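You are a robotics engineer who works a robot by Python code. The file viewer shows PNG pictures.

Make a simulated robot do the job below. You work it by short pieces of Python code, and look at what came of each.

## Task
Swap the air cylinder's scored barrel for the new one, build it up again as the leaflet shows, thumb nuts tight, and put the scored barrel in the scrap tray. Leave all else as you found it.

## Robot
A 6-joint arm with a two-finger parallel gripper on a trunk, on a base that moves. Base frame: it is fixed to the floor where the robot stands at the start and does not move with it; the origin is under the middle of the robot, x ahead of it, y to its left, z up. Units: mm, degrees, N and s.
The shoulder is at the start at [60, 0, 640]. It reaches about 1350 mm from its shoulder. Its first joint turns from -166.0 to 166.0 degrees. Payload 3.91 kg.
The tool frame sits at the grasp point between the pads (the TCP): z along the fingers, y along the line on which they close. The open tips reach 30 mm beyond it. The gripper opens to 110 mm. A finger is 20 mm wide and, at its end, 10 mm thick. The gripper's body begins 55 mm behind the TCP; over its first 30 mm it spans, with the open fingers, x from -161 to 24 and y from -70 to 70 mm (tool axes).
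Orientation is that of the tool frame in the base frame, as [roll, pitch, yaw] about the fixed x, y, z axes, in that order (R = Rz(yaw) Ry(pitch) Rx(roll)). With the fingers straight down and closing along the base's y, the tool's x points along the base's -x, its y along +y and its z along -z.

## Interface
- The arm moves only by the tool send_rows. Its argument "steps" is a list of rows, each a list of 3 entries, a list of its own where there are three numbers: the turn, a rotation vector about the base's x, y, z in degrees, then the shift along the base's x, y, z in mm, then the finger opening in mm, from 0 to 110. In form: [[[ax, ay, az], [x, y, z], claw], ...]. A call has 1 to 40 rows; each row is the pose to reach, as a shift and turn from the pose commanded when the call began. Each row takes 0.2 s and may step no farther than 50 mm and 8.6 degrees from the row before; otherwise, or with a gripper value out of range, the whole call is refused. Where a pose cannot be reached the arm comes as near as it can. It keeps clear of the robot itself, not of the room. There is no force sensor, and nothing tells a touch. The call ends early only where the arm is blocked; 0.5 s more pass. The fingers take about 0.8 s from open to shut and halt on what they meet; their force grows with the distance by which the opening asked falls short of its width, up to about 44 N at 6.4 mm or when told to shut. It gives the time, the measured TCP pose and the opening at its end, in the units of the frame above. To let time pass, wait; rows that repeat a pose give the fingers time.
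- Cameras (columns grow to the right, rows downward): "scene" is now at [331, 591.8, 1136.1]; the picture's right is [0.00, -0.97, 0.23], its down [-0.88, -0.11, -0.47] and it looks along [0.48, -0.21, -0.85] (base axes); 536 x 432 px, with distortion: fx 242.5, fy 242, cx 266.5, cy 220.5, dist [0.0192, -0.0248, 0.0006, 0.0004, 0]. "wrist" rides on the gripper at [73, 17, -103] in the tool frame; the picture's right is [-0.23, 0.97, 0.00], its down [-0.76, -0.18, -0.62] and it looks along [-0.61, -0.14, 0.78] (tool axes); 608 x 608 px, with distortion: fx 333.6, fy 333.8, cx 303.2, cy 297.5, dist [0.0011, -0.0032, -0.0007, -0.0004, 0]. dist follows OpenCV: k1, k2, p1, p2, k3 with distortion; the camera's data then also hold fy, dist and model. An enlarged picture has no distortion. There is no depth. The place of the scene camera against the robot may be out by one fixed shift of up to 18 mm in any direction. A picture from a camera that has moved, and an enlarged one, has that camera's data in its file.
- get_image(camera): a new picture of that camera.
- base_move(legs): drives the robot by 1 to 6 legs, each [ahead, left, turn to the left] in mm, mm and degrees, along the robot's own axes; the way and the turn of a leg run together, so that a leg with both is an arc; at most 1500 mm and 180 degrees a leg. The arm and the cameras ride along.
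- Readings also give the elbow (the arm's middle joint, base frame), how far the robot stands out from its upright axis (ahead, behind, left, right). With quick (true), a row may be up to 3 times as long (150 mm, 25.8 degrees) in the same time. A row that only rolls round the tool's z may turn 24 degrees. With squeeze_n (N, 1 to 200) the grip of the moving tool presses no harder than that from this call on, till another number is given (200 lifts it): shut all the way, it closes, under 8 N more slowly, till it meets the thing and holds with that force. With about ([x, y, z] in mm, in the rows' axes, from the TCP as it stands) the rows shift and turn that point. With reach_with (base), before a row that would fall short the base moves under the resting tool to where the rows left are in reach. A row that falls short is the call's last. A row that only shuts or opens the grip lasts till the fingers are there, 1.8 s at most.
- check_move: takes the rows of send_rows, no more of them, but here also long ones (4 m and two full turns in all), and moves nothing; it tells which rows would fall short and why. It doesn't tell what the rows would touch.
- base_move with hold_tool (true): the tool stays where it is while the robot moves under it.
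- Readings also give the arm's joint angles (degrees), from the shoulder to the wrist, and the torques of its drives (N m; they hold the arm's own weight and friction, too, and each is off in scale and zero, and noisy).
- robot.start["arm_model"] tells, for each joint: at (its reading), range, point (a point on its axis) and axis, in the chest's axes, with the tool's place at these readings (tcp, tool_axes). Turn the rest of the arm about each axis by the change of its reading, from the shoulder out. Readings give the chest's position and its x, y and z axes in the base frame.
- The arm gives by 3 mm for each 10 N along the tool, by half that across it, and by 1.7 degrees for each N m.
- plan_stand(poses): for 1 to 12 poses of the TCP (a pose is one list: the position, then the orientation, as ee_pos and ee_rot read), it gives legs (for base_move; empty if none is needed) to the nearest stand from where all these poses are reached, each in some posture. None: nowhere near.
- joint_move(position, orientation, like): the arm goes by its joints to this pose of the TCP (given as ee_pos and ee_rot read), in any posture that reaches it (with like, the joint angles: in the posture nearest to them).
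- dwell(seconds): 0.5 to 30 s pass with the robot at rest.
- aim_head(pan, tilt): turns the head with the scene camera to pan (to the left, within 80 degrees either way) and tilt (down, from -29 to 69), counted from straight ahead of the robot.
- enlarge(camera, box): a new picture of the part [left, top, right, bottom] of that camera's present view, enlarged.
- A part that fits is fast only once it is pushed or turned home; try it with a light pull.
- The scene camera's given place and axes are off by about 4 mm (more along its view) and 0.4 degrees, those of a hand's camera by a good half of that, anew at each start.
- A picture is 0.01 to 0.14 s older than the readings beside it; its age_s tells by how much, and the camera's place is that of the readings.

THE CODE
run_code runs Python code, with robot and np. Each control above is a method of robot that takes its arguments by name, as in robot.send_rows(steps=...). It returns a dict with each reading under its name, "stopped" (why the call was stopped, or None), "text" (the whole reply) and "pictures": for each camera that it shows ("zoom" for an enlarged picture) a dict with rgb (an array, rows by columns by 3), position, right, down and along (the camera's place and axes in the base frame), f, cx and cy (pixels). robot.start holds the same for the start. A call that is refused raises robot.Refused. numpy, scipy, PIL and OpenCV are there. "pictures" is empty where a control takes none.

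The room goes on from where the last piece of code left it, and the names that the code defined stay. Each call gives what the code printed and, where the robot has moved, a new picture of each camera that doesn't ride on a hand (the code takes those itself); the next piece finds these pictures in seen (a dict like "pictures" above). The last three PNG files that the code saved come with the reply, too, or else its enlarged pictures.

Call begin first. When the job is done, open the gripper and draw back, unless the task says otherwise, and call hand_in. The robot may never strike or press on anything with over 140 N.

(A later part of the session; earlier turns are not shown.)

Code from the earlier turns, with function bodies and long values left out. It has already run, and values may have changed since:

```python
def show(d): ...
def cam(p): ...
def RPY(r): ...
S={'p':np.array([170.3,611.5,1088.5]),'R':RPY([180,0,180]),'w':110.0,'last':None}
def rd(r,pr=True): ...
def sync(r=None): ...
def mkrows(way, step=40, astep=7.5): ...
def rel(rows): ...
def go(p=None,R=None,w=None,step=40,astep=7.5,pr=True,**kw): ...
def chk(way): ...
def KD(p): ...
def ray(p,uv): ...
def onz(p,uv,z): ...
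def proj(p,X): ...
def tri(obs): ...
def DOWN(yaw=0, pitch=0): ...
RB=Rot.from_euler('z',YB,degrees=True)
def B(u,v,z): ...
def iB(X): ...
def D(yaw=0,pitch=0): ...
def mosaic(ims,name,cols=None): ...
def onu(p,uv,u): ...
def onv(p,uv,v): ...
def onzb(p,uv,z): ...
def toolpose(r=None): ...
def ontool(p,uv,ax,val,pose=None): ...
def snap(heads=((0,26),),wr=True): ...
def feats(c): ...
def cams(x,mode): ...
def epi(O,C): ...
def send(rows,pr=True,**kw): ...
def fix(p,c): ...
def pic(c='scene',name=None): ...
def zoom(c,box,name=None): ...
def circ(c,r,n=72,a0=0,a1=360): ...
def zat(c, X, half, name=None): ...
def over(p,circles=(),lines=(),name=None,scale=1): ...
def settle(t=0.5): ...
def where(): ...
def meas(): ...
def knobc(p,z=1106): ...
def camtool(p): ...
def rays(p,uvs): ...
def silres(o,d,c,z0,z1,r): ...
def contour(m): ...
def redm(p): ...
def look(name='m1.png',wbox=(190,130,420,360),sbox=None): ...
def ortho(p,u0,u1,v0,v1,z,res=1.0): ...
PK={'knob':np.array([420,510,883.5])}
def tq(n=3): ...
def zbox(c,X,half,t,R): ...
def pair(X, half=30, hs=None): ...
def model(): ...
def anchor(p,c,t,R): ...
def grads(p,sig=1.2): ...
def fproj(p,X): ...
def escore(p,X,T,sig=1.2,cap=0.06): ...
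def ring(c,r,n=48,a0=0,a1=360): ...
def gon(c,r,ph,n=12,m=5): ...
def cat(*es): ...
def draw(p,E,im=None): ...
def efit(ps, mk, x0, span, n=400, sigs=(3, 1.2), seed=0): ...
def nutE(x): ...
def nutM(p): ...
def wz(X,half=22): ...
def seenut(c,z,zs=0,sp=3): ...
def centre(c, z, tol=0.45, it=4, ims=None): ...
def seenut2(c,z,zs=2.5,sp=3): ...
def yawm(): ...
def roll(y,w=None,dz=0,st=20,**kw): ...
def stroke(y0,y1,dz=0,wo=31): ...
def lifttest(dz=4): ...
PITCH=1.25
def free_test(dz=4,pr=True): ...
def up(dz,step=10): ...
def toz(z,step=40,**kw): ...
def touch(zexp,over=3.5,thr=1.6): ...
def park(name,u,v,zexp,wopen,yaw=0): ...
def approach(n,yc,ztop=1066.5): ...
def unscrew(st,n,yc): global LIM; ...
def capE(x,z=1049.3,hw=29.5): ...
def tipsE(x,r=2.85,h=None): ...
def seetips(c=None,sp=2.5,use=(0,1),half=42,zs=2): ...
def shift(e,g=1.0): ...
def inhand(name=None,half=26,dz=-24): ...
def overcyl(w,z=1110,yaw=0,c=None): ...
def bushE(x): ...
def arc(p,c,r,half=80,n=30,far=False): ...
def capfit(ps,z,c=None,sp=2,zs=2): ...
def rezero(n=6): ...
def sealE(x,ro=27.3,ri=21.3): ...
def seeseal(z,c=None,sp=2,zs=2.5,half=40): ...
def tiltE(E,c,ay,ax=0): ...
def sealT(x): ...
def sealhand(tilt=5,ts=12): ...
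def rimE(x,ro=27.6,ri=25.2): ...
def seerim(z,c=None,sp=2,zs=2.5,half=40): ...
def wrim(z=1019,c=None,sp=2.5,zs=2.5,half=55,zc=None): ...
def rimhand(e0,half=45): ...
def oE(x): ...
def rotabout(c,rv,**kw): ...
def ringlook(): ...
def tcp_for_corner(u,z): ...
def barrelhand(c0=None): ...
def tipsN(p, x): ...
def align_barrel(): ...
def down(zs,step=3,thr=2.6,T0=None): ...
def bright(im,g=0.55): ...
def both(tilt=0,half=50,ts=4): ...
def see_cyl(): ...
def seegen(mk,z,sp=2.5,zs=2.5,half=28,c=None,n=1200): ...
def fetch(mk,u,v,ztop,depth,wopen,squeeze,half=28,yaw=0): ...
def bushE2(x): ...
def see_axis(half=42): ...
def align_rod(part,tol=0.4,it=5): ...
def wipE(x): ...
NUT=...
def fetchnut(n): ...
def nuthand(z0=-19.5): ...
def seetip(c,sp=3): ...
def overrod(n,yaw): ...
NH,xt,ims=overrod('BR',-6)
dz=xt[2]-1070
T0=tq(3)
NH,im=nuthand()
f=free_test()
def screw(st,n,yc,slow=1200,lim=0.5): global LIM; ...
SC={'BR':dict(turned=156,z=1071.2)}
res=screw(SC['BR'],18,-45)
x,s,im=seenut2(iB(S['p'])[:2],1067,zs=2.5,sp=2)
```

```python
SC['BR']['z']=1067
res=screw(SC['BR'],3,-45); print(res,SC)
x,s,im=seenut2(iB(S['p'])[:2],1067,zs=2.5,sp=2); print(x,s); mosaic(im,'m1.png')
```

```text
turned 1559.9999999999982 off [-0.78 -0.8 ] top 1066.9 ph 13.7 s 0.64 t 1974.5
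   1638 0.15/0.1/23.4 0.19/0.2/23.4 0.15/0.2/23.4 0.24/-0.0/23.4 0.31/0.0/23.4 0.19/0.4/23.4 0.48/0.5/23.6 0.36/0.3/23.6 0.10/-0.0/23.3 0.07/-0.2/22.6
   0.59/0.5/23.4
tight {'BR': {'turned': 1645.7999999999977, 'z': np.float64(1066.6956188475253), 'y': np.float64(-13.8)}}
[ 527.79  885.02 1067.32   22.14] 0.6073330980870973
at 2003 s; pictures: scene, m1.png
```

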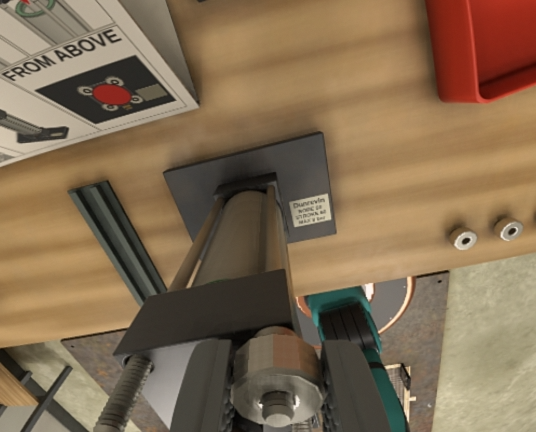

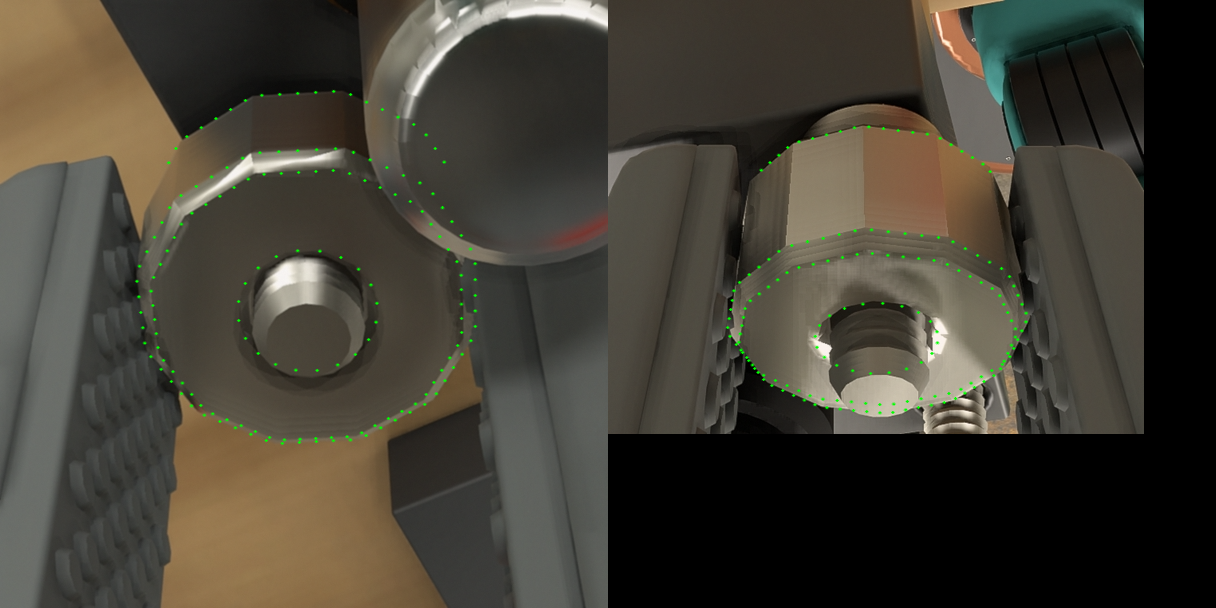

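```python
import inspect
print(S)
print(NUT, PK, SC)
where()
```

```text
{'p': array([ 728.35,  728.56, 1085.9 ]), 'R': Rotation.from_matrix(array([[-0.88,  0.47,  0.  ],
                            [ 0.47,  0.88,  0.  ],
                            [ 0.  ,  0.  , -1.  ]])), 'w': 0, 'last': {'stopped': None, 'text': 'time: 2002.6\nee_pos: [729.5, 728.9, 1085.2]\nee_rot: [179.9, -0.2, 152.5]\nwidth: 23.4\njoint angles: [-10.4, -5.1, 0.0, 94.0, 0.2, 91.1, 23.2]\njoint torques: [1.34, -19.53, 0.1, -24.01, -0.33, -0.32, 0.56]\nelbow: [180.9, 771.0, 1235.9]\nrobot x, y, heading: [130.9, 784.1, -14.6]\nstands out: [710.0, 305.0, 305.0, 305.0]\nchest position: [190.4, 766.8, 639.2]\nchest axes: [[0.9676, -0.2525, -0.0024], [0.2525, 0.9676, -0.0005], [0.0025, -0.0001, 1.0]]\nhead pan, tilt: [0.0, 26.0]', 'time': 2002.6, 'ee_pos': [729.5, 728.9, 1085.2], 'ee_rot': [179.9, -0.2, 152.5], 'width': 23.4, 'joint angles': [-10.4, -5.1, 0.0, 94.0, 0.2, 91.1, 23.2], 'joint torques': [1.34, -19.53, 0.1, -24.01, -0.33, -0.32, 0.56], 'elbow': [180.9, 771.0, 1235.9], 'robot x, y, heading': [130.9, 784.1, -14.6], 'stands out': [710.0, 305.0, 305.0, 305.0], 'chest position': [190.4, 766.8, 639.2], 'chest axes': [[0.9676, -0.2525, -0.0024], [0.2525, 0.9676, -0.0005], [0.0025, -0.0001, 1.0]], 'head pan, tilt': [0.0, 26.0], 'pictures': {}}, 'bad': True}
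{'FR': array([481.25, 885.05]), 'FL': array([481.05, 931.55]), 'BR': array([527.95, 885.05]), 'BL': array([527.55, 931.85])} {'knob': array([420. , 510. , 882.5]), 'FR': array([410.  , 590.  , 887.75]), 'BL': array([410.  , 640.  , 885.95]), 'FL': array([410.  , 690.  , 885.95]), 'BR': array([410. , 740. , 884.7]), 'wiper': array([468. , 715. , 879.2]), 'bush': array([468.  , 650.  , 897.65]), 'cap': array([ 450., 1220.,  903.]), 'seal': array([488.3, 570. , 883.2])} {'BR': {'turned': 1645.7999999999977, 'z': np.float64(1066.6956188475253), 'y': np.float64(-13.8)}}
at [ 528.41  885.58 1085.2 ] ang [  0.1   0.2 -13.3] cmd [ 527.37  884.97 1085.9 ] w 23.4 t 2002.6
at 2003 s; pictures: none, as the robot has not moved
```

```python
def ph():
    c=iB(S['p']); x,s,im=seenut2(c[:2],1066.8,zs=2,sp=2); return x,s,im
x,s,im=ph(); print(x,x[3]%30,s)
for y in [-21,-28,-35,-42,-49]:
    roll(y); T=tq(2); print(y, round(T[6],2), round(yawm(),1), S['last']['width'])
    if T[6]>1.2: break
go(w=31,pr=False); settle()
x,s,im2=ph(); print(x,x[3]%30,s)
mosaic(im+im2,'m1.png')
```

```text
[ 527.77  885.02 1067.31   22.03] 22.034172661966217 0.612915393758877
-21 0.32 -20.8 24.0
-28 0.16 -27.9 23.9
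-35 -0.01 -35.0 23.2
-42 0.05 -42.2 22.2
-49 0.63 -48.3 22.1
[ 527.51  885.05 1066.5    22.77] 22.774833620120223 0.6216939345016129
at 2023 s; pictures: scene
```

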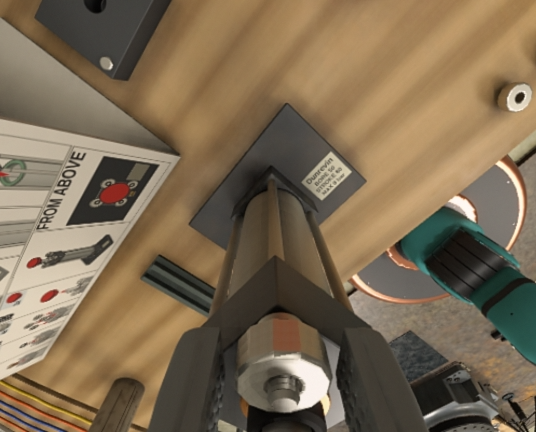

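```python
roll(-45); toz(1160,10); 
fetchnut('FL')
NH,xt,ims=overrod('FL',-6)
mosaic(ims,'m1.png'); where()
```

```text
hover [  0.1   -2.44 -47.56] 0.72
[  1.34   0.65 -19.49] 0.65
[ -0.58   0.8  -19.5 ] 0.66
[ -0.41   0.01 -18.48] 0.66
in hand [ -1.59   0.12 -19.64] 0.16 w 0.0
tip [ 481.46  931.57 1070.23] 0.59 err [ 1.99 -0.1 ]
tip [ 481.65  931.62 1070.45] 0.64 err [0.9  0.02]
tip [ 481.42  931.87 1070.67] 0.64 err [0.08 0.25]
at [ 483.89  931.46 1126.8 ] ang [-0.2  0.3 -6.1] cmd [ 482.93  931.5  1128.  ] w 0.0 t 2051.4
at 2051 s; pictures: scene
```

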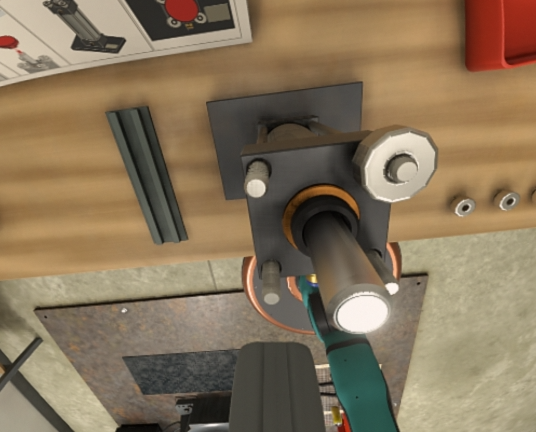

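```python
toz(1160,10); go(B(410,665,1160),D(0),w=35,pr=False); toz(1000,25); settle()
a=pic('wrist'); b=pic('scene')
from PIL import Image
Image.fromarray(a['rgb']).save('w.png')
```

```text
at 2057 s; pictures: scene, w.png
```

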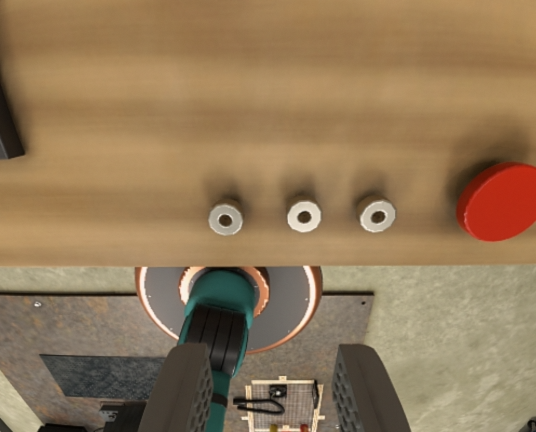

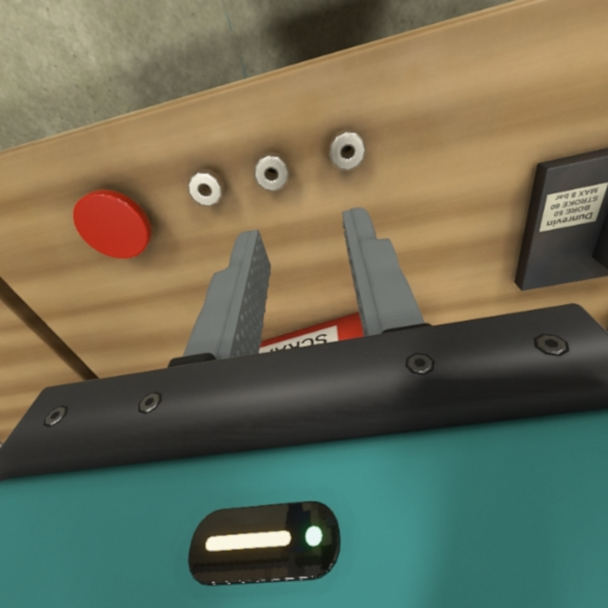

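```python
u,v,_=PK['FL']; go(B(u,v+1.3,1000),D(0),w=35,pr=False); toz(915,25); settle()
x,s,im=seenut2(iB(S['p'])[:2],867,zs=3.5,sp=6); e=x[:3]-iB(S['p']); print('hover',x,e,round(s,2)); assert s>0.45
shift(e,0.8); toz(x[2]+19.5,5); settle()
for i in range(4):
    x,s,im=seenut2(iB(S['p'])[:2],S['p'][2]-19.5,zs=2.5,sp=2.5); e=x[:3]-iB(S['p']); print(x,e,round(s,2))
    if (np.linalg.norm(e[:2])<0.6 and abs(e[2]+19.5)<1.2) or i==3: break
    go(S['p']+RB.apply(0.65*(e+[0,0,19.5])),pr=False); settle()
go(w=0,pr=False,squeeze_n=200); print(S['last']['width']); settle(); where()
NH,im2=nuthand()
mosaic(im+im2,'m1.png')
```

```text
hover [408.09 695.51 868.58  24.99] [ -1.91   4.21 -46.42] 0.72
[409.13 695.52 867.95  24.69] [  0.66   0.85 -20.14] 0.66
[408.38 695.66 868.29  24.37] [ -0.52   0.45 -19.37] 0.66
[408.04 695.95 868.34  24.49] [ -0.52   0.44 -19.41] 0.65
[408.84 695.35 867.47  24.49] [  0.62  -0.45 -20.33] 0.67
23.5
at [407.66 695.45 888.2 ] ang [0.2 0.2 0. ] cmd [408.22 695.79 887.81] w 23.5 t 2066.8
in hand [  0.56   0.04 -19.97] 0.63 w 23.5
at 2067 s; pictures: scene
```

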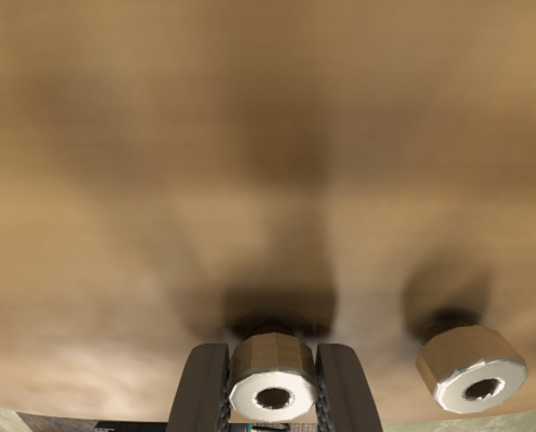

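```python
up(4,2); settle(); NH,im1=nuthand()
up(8,3); settle(); NH,im2=nuthand()
up(20,5); settle(); NH,im3=nuthand()
mosaic(im1+im2+im3,'m1.png'); where()
```

```text
in hand [  0.51   0.07 -19.83] 0.61 w 23.5
in hand [  0.56  -0.03 -19.98] 0.58 w 23.5
in hand [  0.58  -0.05 -19.98] 0.59 w 23.5
at [407.53 696.35 918.9 ] ang [0.2 0.2 0. ] cmd [408.22 695.79 919.81] w 23.5 t 2071.4
at 2071 s; pictures: scene
```

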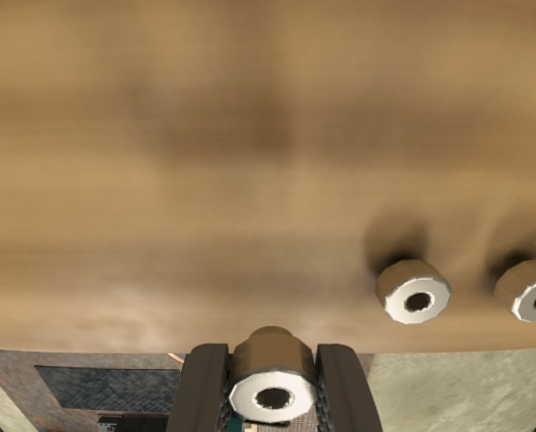

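```python
toz(1160,14); settle(); print(S['last']['width']); assert S['last']['width']>21
NH,xt,ims=overrod('FL',-6)
mosaic(ims,'m1.png'); where()
```

```text
23.5
in hand [  0.47  -0.12 -19.91] 0.62 w 23.5
tip [ 482.03  931.01 1069.19] 0.49 err [ 0.51 -0.42]
poor
at [ 480.06  931.11 1128.3 ] ang [-0.2  0.4 -5.7] cmd [ 481.05  931.55 1128.  ] w 23.5 t 2081.9
at 2082 s; pictures: scene
```

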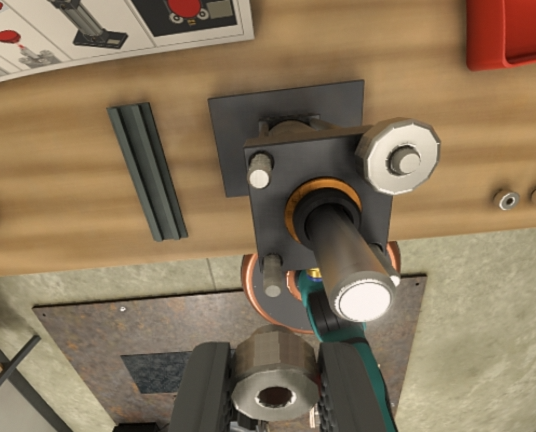

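```python
x,s,im=seetip(iB(S['p'])[:2]); e=x[:2]-iB(S['p'])[:2]-NH[:2]; print('tip',x,round(s,2),'err',e)
mosaic(im,'m2.png')
```

```text
tip [ 482.04  931.01 1069.19] 0.5 err [ 0.52 -0.42]
at 2082 s; pictures: m2.png
```

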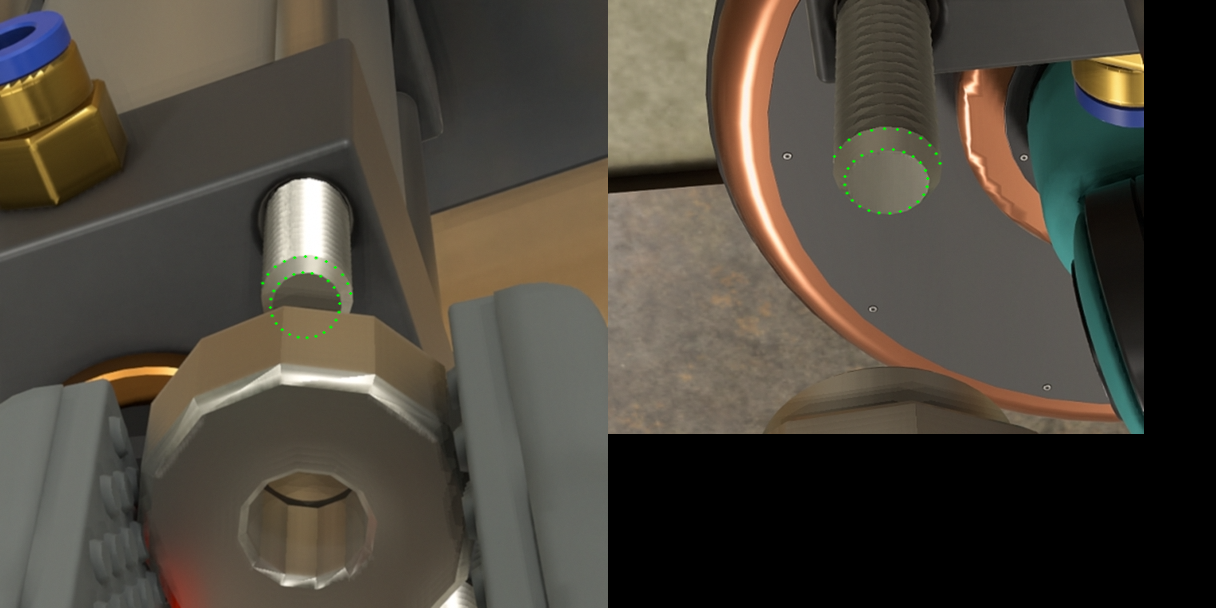

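```python
for i in range(3):
    shift(e,0.65)
    x,s,im=seetip(iB(S['p'])[:2]); e=x[:2]-iB(S['p'])[:2]-NH[:2]; print('tip',x,round(s,2),'err',e)
    if np.linalg.norm(e)<0.5: break
xt=x; dz=xt[2]-1070; 
r=down(np.array([1112,1108,1106,1104,1102,1098,1094,1092.5,1091,1089.5,1088])+dz,step=2,thr=2.2)
where()
NH2,im=nuthand(); mosaic(im,'n1.png')
```

```text
tip [ 482.32  930.81 1069.19] 0.47 err [ 0.46 -0.35]
tip [ 481.61  931.11 1069.45] 0.59 err [-0.55  0.18]
tip [ 481.25  931.23 1069.45] 0.59 err [-0.55  0.18]
1111.4 [ 481.25  931.31 1111.9 ] [ 0.35  0.33  0.14  0.12  0.05 -0.18 -0.11]
1107.4 [ 482.75  931.07 1107.5 ] [-0.46  0.21 -0.48  0.52  0.04  0.01 -0.09]
1105.4 [ 481.68  931.63 1105.8 ] [-0.13  0.72 -0.05 -0.08 -0.05 -0.01  0.02]
1103.4 [ 482.12  931.94 1104.2 ] [-0.48  0.17  0.35 -0.79  0.07  0.   -0.2 ]
1101.4 [ 480.72  929.73 1101.7 ] [ 0.11  0.77 -0.28  0.04 -0.16 -0.03 -0.17]
1097.4 [ 480.91  930.19 1099.  ] [ 0.11  0.47 -0.12  0.1  -0.39 -0.07 -0.07]
1093.4 [ 482.02  931.09 1094.5 ] [ 0.17  0.24  0.04  0.03  0.06 -0.04 -0.16]
1091.9 [ 482.78  931.39 1092.7 ] [-0.82  1.4  -0.68  0.16  0.29 -0.16 -0.15]
1090.4 [ 481.49  931.58 1090.9 ] [-1.05  2.04  0.02  1.53  0.41 -0.34 -0.14]
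1088.9 [ 481.39  931.55 1090.9 ] [-1.51  3.87 -0.99  3.26  0.31 -0.14 -0.14]
resistance
at [ 481.39  931.55 1090.9 ] ang [-0.3  0.2 -5.8] cmd [ 481.33  931.17 1088.95] w 23.1 t 2106.3
in hand [  0.41  -0.33 -20.17] 0.62 w 23.1
at 2107 s; pictures: scene, n1.png
```

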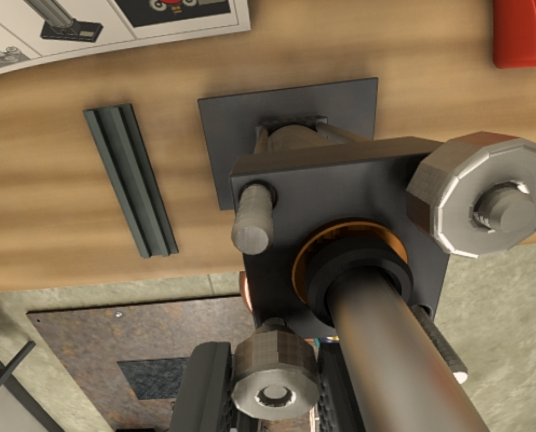

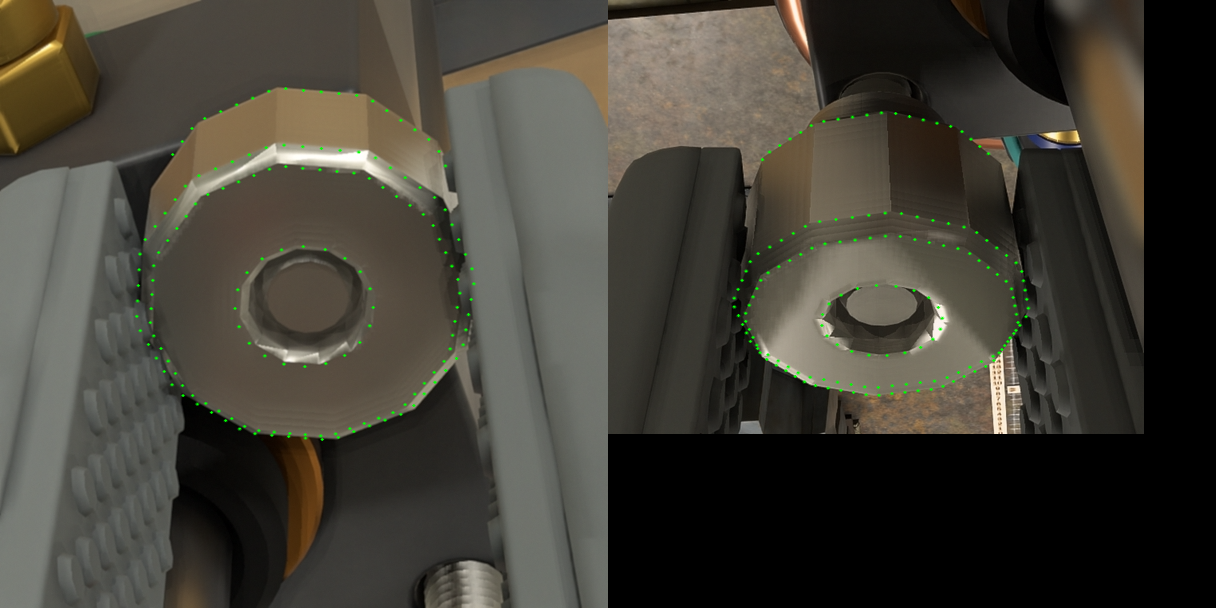

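```python
up(1,1); 
roll(-84,st=12); print(S['last']['joint torques'],meas())
go(w=31,pr=False); roll(-6); go(w=0,pr=False); print(S['last']['width'])
go(S['p']-[0,0,0.5],pr=False); roll(-84,st=12); print(S['last']['joint torques'],meas())
fr=free_test(); print('free',fr)
x,s,im=seenut2(iB(S['p'])[:2],1071,zs=2.5,sp=2); print(x,s); where()
```

```text
[-1.71, -11.76, -0.36, -19.33, -0.09, -0.06, 0.04] [ 481.73  931.43 1090.4 ]
23.2
[1.0, -16.38, 0.06, -22.38, -0.8, 0.88, 0.21] [ 482.16  933.81 1088.1 ]
   lift dT -5.0 dz 0.9 
free False
[ 481.63  931.69 1072.36   15.96] 0.5930516727540944
at [ 480.98  930.73 1089.  ] ang [  0.3   0.3 -84.1] cmd [ 481.33  931.17 1089.45] w 22.0 t 2120.5
at 2121 s; pictures: scene, 3504_zoom.png, 3505_zoom.png
```

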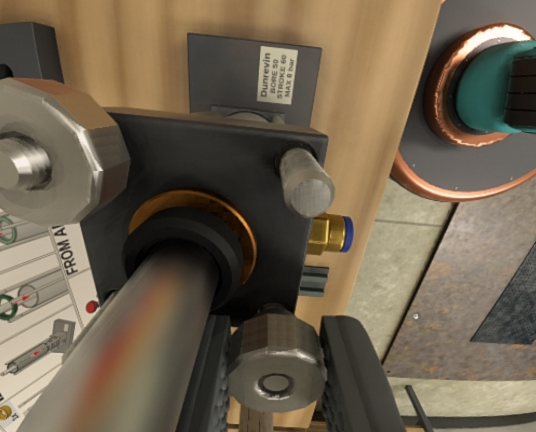

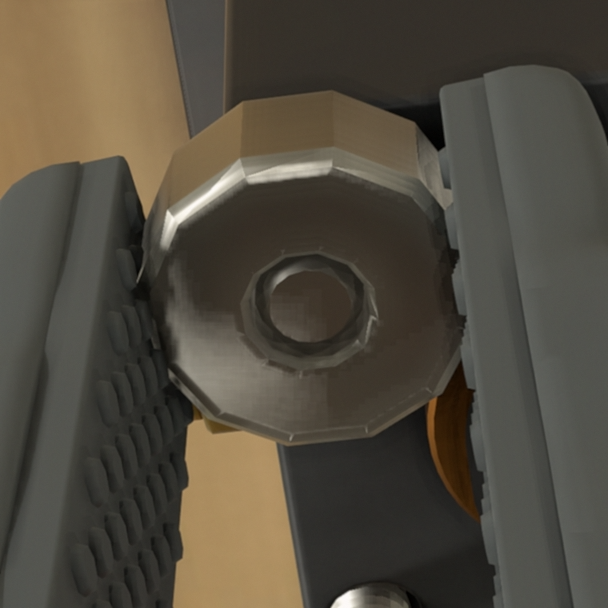

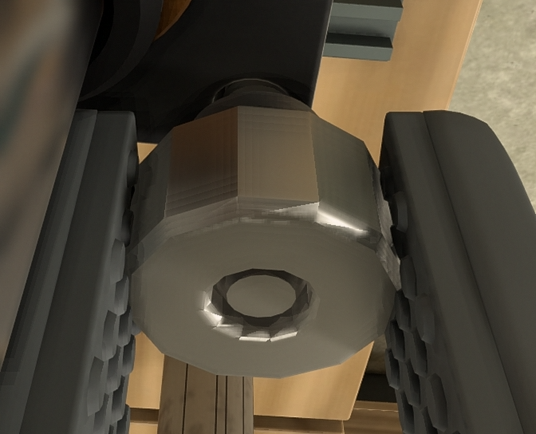

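```python
go(w=31,pr=False)
SC['FL']=dict(turned=156,z=1071.3)
r=screw(SC['FL'],9,-45,slow=1400); print(r,SC['FL']); where()
```

```text
turned 156 off [-0.13  0.89] top 1071.3 ph 14.5 s 0.69 t 2126.5
turned 390 off [-0.15  0.21] top 1071.3 ph 25.9 s 0.69 t 2142.8
turned 624 off [ 0.26 -0.41] top 1070.3 ph 2.6 s 0.68 t 2159.4
more {'turned': 858, 'z': np.float64(1069.3532163361917)}
at [ 481.18  929.95 1087.9 ] ang [ -0.1   0.4 -84. ] cmd [ 481.25  931.7  1088.82] w 30.7 t 2174.5
at 2175 s; pictures: scene, 3529_zoom.png, 3546_zoom.png, 3547_zoom.png
```

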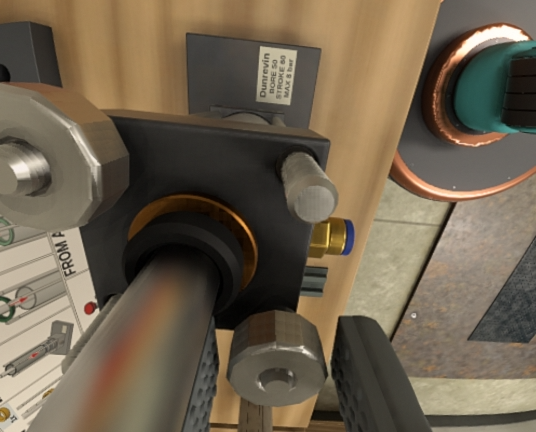

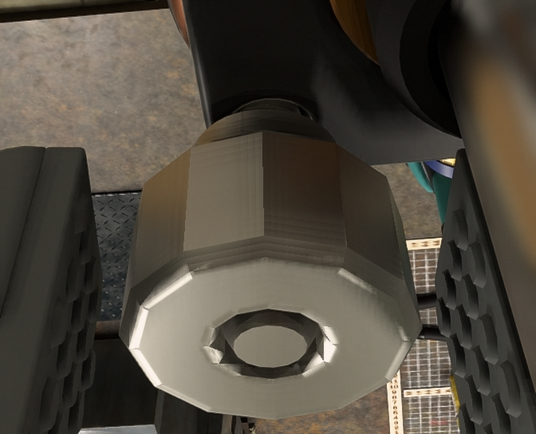

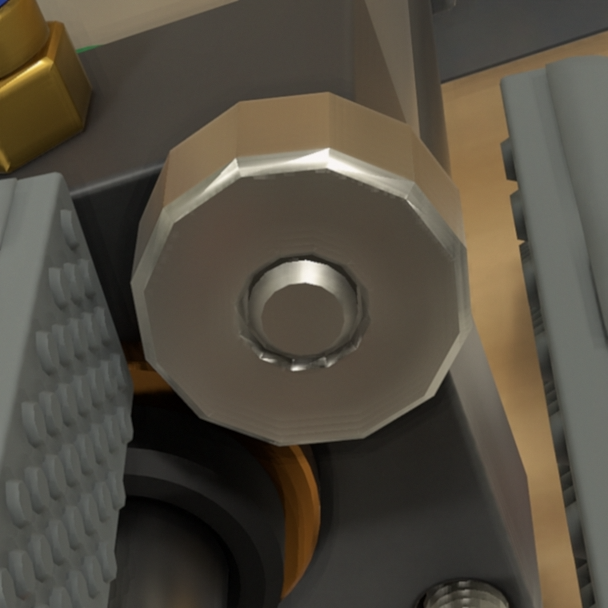

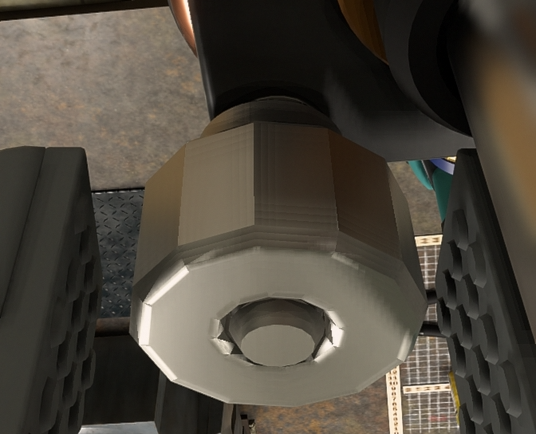

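```python
r=screw(SC['FL'],12,-45,slow=1400); print(r,SC['FL']); where()
```

```text
turned 858 off [ 0.06 -0.06] top 1070.0 ph 8.0 s 0.65 t 2177.6
turned 1092 off [ 0.14 -0.88] top 1069.5 ph 21.8 s 0.65 t 2193.2
turned 1326 off [0.7  0.36] top 1068.1 ph 6.7 s 0.67 t 2210.0
   0.23/0.0/23.3 0.21/-0.0/23.3 0.18/0.2/23.3 0.15/0.2/23.3 0.17/0.3/23.3 0.21/-0.1/23.3 0.21/0.3/23.3 0.15/0.0/23.3 0.60/0.9/23.3
tight {'turned': 1474.1999999999996, 'z': np.float64(1067.9654319748217), 'y': np.float64(-76.2)}
at [ 482.1   929.98 1087.  ] ang [  0.    0.  -75.3] cmd [ 481.76  931.4  1087.17] w 23.3 t 2231.1
at 2231 s; pictures: scene, 3584_zoom.png, 3601_zoom.png, 3602_zoom.png
```

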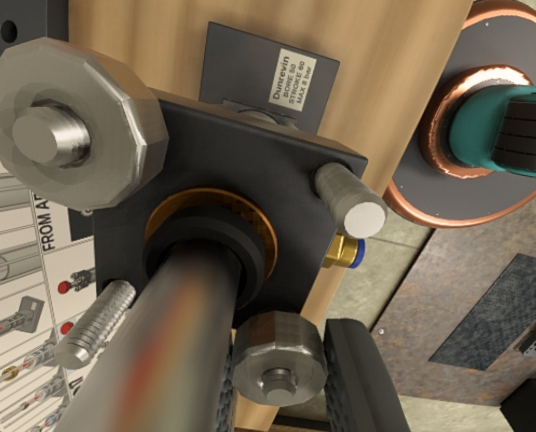

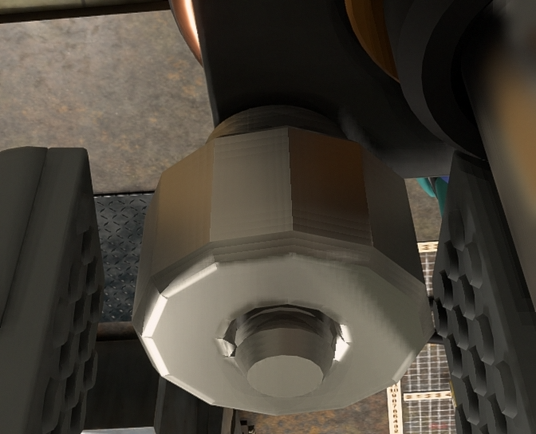

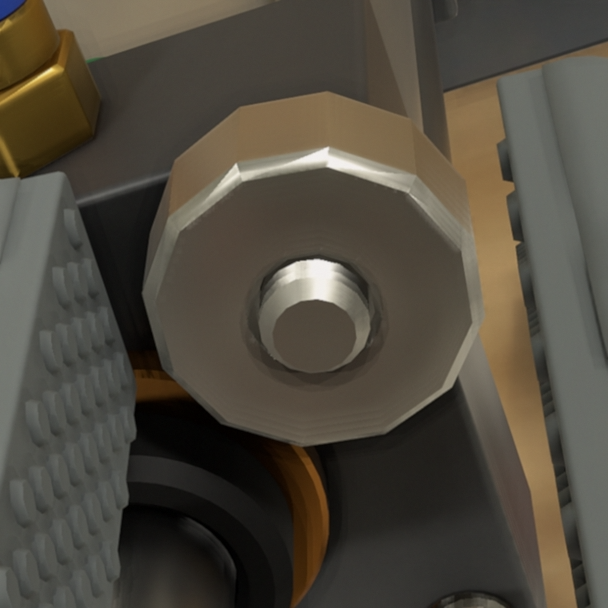

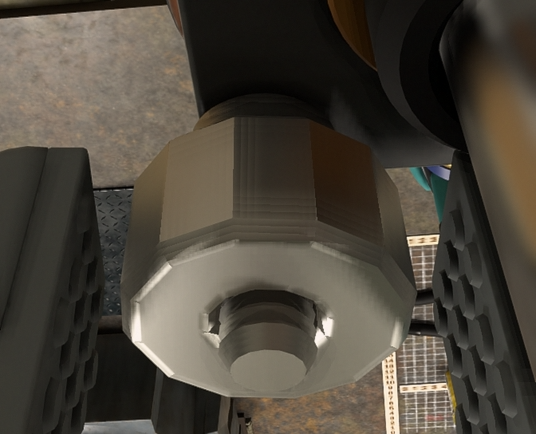

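```python
def confirm(yc,span=48,stepd=6,ztop=1067):
    go(w=31,pr=False); y0=yc+39; roll(y0); settle()
    c=iB(S['p']); x0,s,im0=seenut2(c[:2],ztop,zs=2,sp=2); print('before',x0,round(x0[3]%30,1),round(s,2))
    e=x0[:2]-c[:2]
    go(B(c[0]+0.6*e[0],c[1]+0.6*e[1],ztop+19.2),pr=False)
    go(w=0,pr=False); log=[]
    for y in np.arange(y0-stepd,y0-span-0.1,-stepd):
        roll(y); T=tq(2); log.append(f"{T[6]:.2f}/{yawm()-y:.1f}/{S['last']['width']}")
        if T[6]>1.3: break
    print(' '.join(log))
    go(w=31,pr=False); roll(y0); settle()
    c=iB(S['p']); x1,s,im1=seenut2(c[:2],ztop,zs=2,sp=2); print('after',x1,round(x1[3]%30,1),round(s,2))
    return im0+im1
im=confirm(-45); mosaic(im,'c1.png',2)
```

```text
before [ 481.82  931.35 1067.79   20.02] 20.0 0.64
0.01/-0.2/22.6 0.30/0.3/22.0 0.71/1.0/22.5 0.62/0.8/23.2 0.44/0.7/23.8 0.35/0.3/23.9 0.24/0.3/23.3 0.12/0.1/23.1
after [ 481.58  932.17 1068.24   19.8 ] 19.8 0.66
at 2251 s; pictures: scene, c1.png
```

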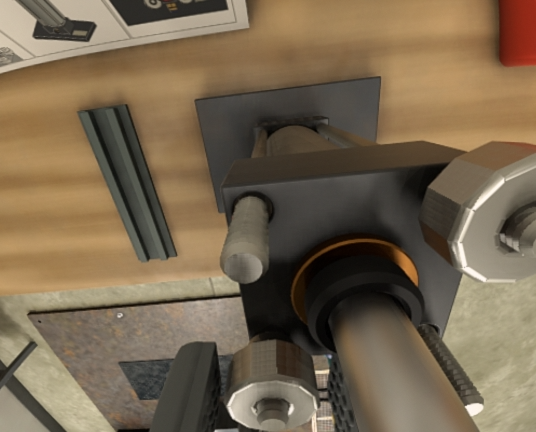

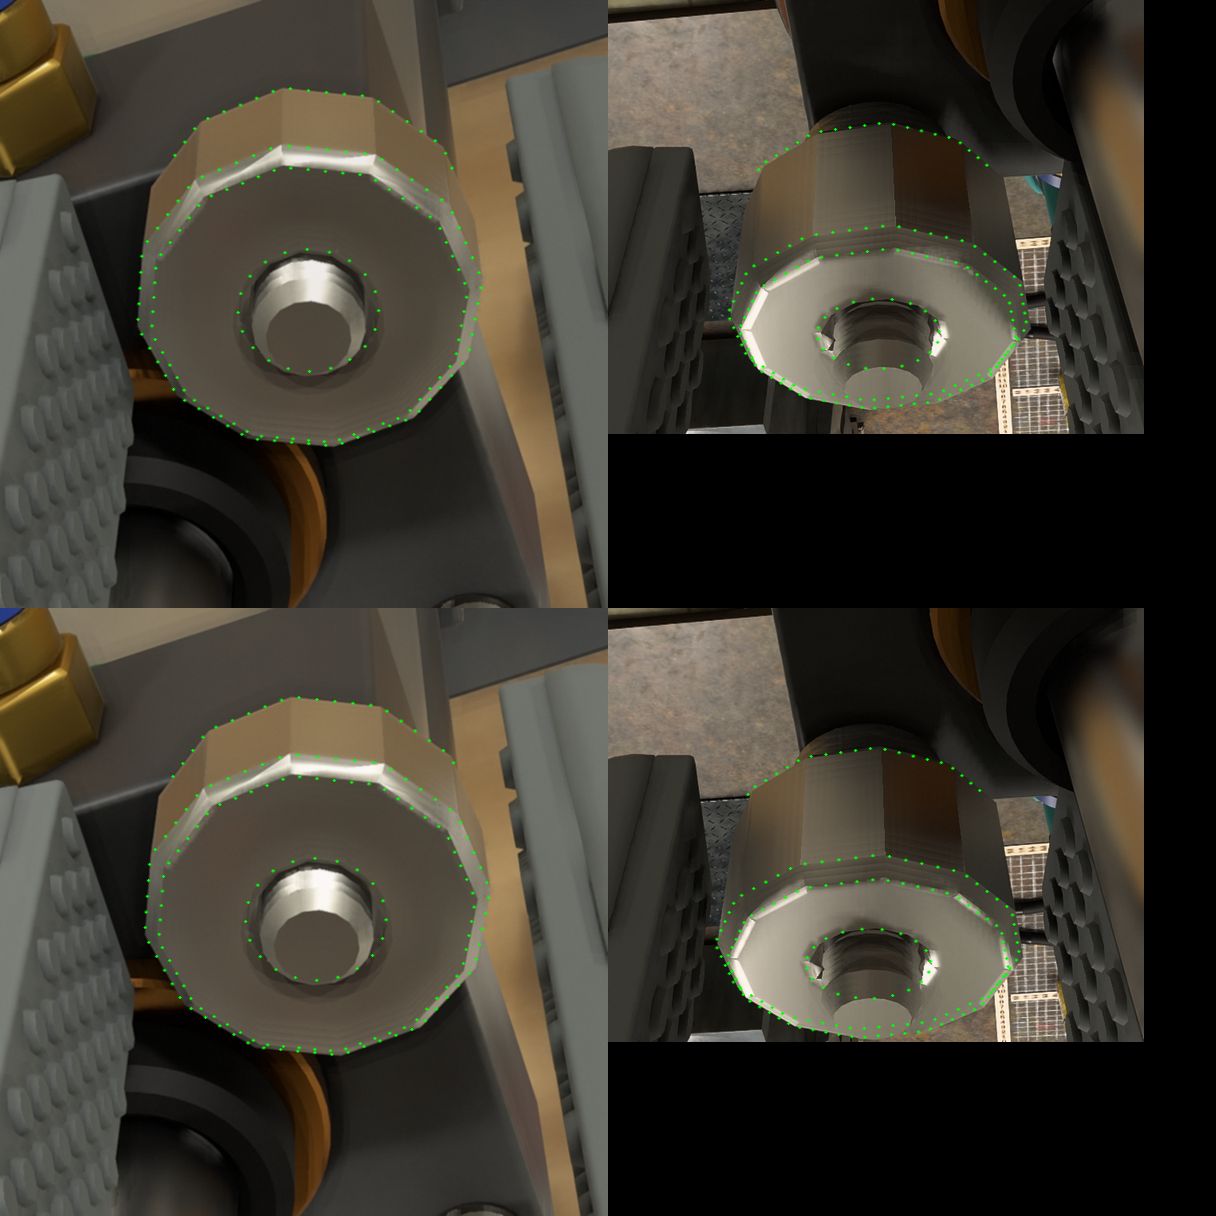

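```python
def fetchnut(n):
    u,v,_=PK[n]; toz(max(1160,S['p'][2])); go(B(u,v+1.3,1160),D(0),w=35,pr=False); toz(915,25); settle()
    x,s,im=seenut2(iB(S['p'])[:2],867,zs=3.5,sp=5); e=x[:3]-iB(S['p']); print('hover',e,round(s,2)); assert s>0.45
    shift(e,0.8); toz(x[2]+19.5,5); settle()
    for i in range(4):
        x,s,im=seenut2(iB(S['p'])[:2],S['p'][2]-19.5,zs=2.5,sp=2.5); e=x[:3]-iB(S['p']); print(e,round(s,2))
        if (np.linalg.norm(e[:2])<0.7 and abs(e[2]+19.5)<1.2) or i==3: break
        go(S['p']+RB.apply(0.65*(e+[0,0,19.5])),pr=False); settle()
    go(w=0,pr=False,squeeze_n=200); w1=S['last']['width']; settle(); w2=S['last']['width']; print('w',w1,w2); assert 21<w2<25
    NH,im=nuthand()
    up(4,2); settle(); up(8,3); settle(); NH,im=nuthand(); assert 21<S['last']['width']<25
    up(20,5); toz(1160,14); settle(); assert 21<S['last']['width']<25
def overrod(n,yaw):
    go(B(*NUT[n],1160),D(yaw),step=14,pr=False); toz(1128,6); settle(); NH,im0=nuthand(); assert 21<S['last']['width']<25
    for i in range(5):
        x,s,im=seetip(iB(S['p'])[:2]); e=x[:2]-iB(S['p'])[:2]-NH[:2]; print('tip',x,round(s,2),'err',e)
        if s<0.42: print('poor'); break
        if np.linalg.norm(e)<0.55 or i==4: break
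        shift(e,0.65)
    return NH,x,im0+im
roll(-45); toz(1160,10)
fetchnut('FR')
NH,xt,ims=overrod('FR',6)
mosaic(ims,'fr1.png',2); where()
```

```text
hover [ -0.36  -1.31 -47.69] 0.72
[  0.61   1.41 -20.  ] 0.65
[  0.78  -0.25 -18.91] 0.66
[ -0.1    0.17 -19.82] 0.66
w 23.1 23.1
in hand [  0.07   0.04 -19.56] 0.67 w 23.1
in hand [  0.1    0.05 -19.56] 0.63 w 23.1
in hand [  0.13   0.11 -19.63] 0.63 w 23.1
tip [ 481.1   884.81 1070.87] 0.59 err [-0.29 -0.35]
at [ 481.33  884.09 1127.3 ] ang [0.1 0.3 6. ] cmd [ 481.25  885.05 1128.  ] w 23.1 t 2282.9
at 2283 s; pictures: scene, fr1.png
```

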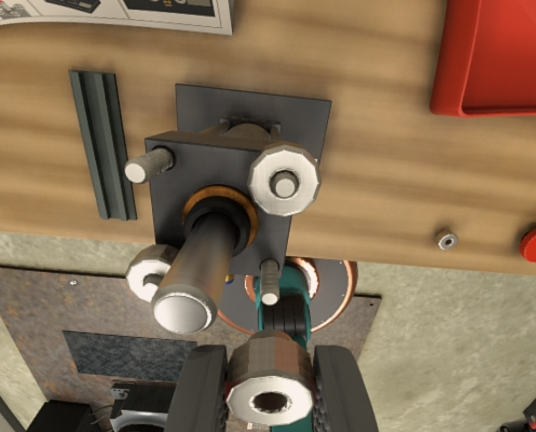

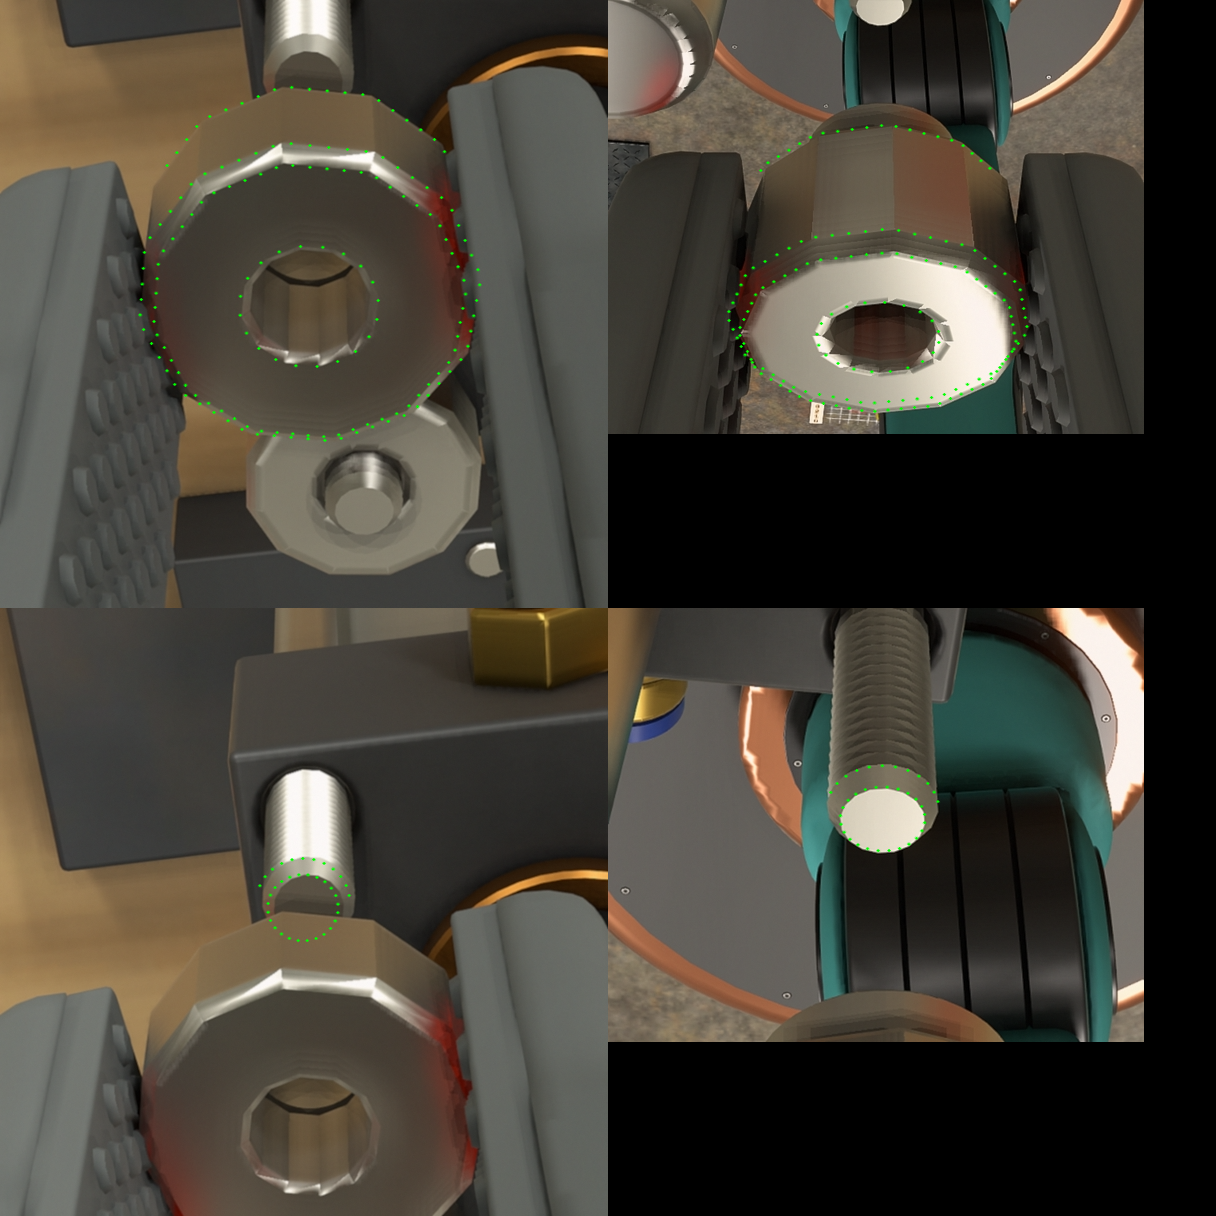

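```python
dz=0.5*(xt[2]-1070)
r=down(np.array([1112,1108,1106,1104,1102,1098,1094,1092.5,1091,1089.5,1088])+dz,step=2,thr=2.2)
where(); 
assert meas()[2]<1093.5
up(1,1); roll(84,st=12); print(S['last']['joint torques'],meas())
roll(6,st=12); print(S['last']['joint torques'],meas())
go(w=31,pr=False); roll(84); go(w=0,pr=False); print(S['last']['width'])
go(S['p']-[0,0,0.5],pr=False); roll(6,st=12); print(S['last']['joint torques'],meas())
fr=free_test(); print('free',fr)
x,s,im=seenut2(iB(S['p'])[:2],1071,zs=2.5,sp=2); print(x,s); where(); mosaic(im,'fr2.png')
```

```text
1112.4 [ 481.72  884.6  1111.  ] [ 0.44  0.42  0.32  0.11 -0.1   0.09  0.17]
1108.4 [ 481.5   885.06 1108.2 ] [ 0.24 -0.01 -0.29 -0.15 -0.1   0.04  0.17]
1106.4 [ 481.74  885.74 1105.3 ] [ 0.02  0.13  0.71  0.55 -0.02  0.02  0.12]
1104.4 [ 482.89  884.07 1102.6 ] [ 0.63  0.22 -0.11  0.09  0.04 -0.23 -0.01]
1102.4 [ 482.54  885.01 1102.3 ] [ 0.53  0.05 -0.1   0.4  -0.08 -0.17  0.19]
1098.4 [ 483.3   884.89 1097.6 ] [ 0.46 -0.32 -0.29  0.08 -0.02 -0.18  0.06]
1094.4 [ 482.52  884.29 1093.1 ] [ 0.74  0.19  0.15 -0.01  0.07 -0.17  0.19]
1092.9 [ 481.77  884.82 1092.9 ] [-0.12  0.54  0.96 -0.01  0.13 -0.19  0.1 ]
1091.4 [ 481.14  884.45 1091.4 ] [ 0.14  0.89  0.88  0.14  0.09 -0.04  0.1 ]
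1089.9 [ 481.14  884.45 1091.4 ] [ 0.14  2.14 -0.31  2.22  0.18 -0.02 -0.06]
resistance
at [ 481.14  884.45 1091.4 ] ang [0.1 0.3 5.9] cmd [ 481.25  885.05 1089.94] w 23.0 t 2301.4
[-0.19, -15.89, -0.69, -22.58, 0.1, -0.11, 0.03] [ 481.21  884.98 1091.2 ]
[-1.27, -16.06, 0.84, -22.0, -0.08, 0.57, 0.17] [ 481.38  884.72 1090.9 ]
23.3
[-1.52, -16.9, -0.5, -26.14, -0.07, -0.4, 0.22] [ 480.77  885.49 1090.5 ]
   lift dT -4.7 dz 0.0 
free False
[ 481.7   885.29 1072.35   25.27] 0.646444140692231
at [ 480.8  885.4 1090.5] ang [0.2 0.1 6.2] cmd [ 481.25  885.05 1090.44] w 23.3 t 2313.5
at 2313 s; pictures: scene, fr2.png
```

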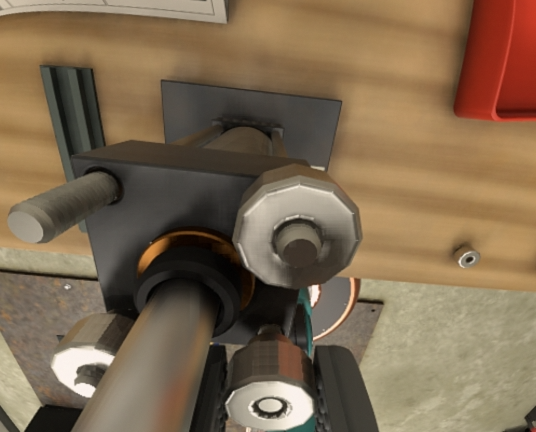

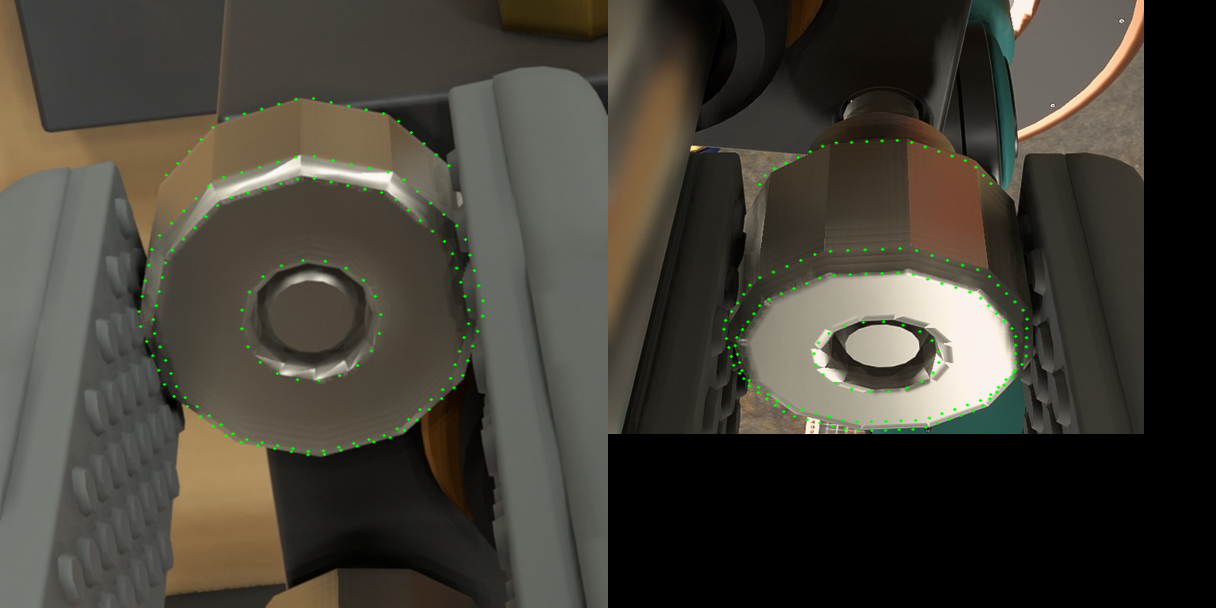

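```python
go(w=31,pr=False)
SC['FR']=dict(turned=156,z=1071.8)
r=screw(SC['FR'],12,45,slow=1300); print(r,SC['FR']); where()
```

```text
turned 156 off [ 0.9  -0.07] top 1072.5 ph 27.0 s 0.53 t 2316.6
turned 390 off [ 0.58 -0.23] top 1070.7 ph 6.7 s 0.53 t 2331.7
turned 624 off [ 0.74 -0.5 ] top 1070.0 ph 23.8 s 0.55 t 2346.1
turned 858 off [-2.16 -0.23] top 1071.1 ph 3.2 s 0.51 t 2360.6
more {'turned': 1092, 'z': np.float64(1069.3840585719634)}
at [ 481.34  883.26 1088.9 ] ang [-0.   0.1  5.9] cmd [ 480.94  884.57 1088.85] w 30.8 t 2373.5
at 2374 s; pictures: scene, 3805_zoom.png, 3822_zoom.png, 3823_zoom.png
```

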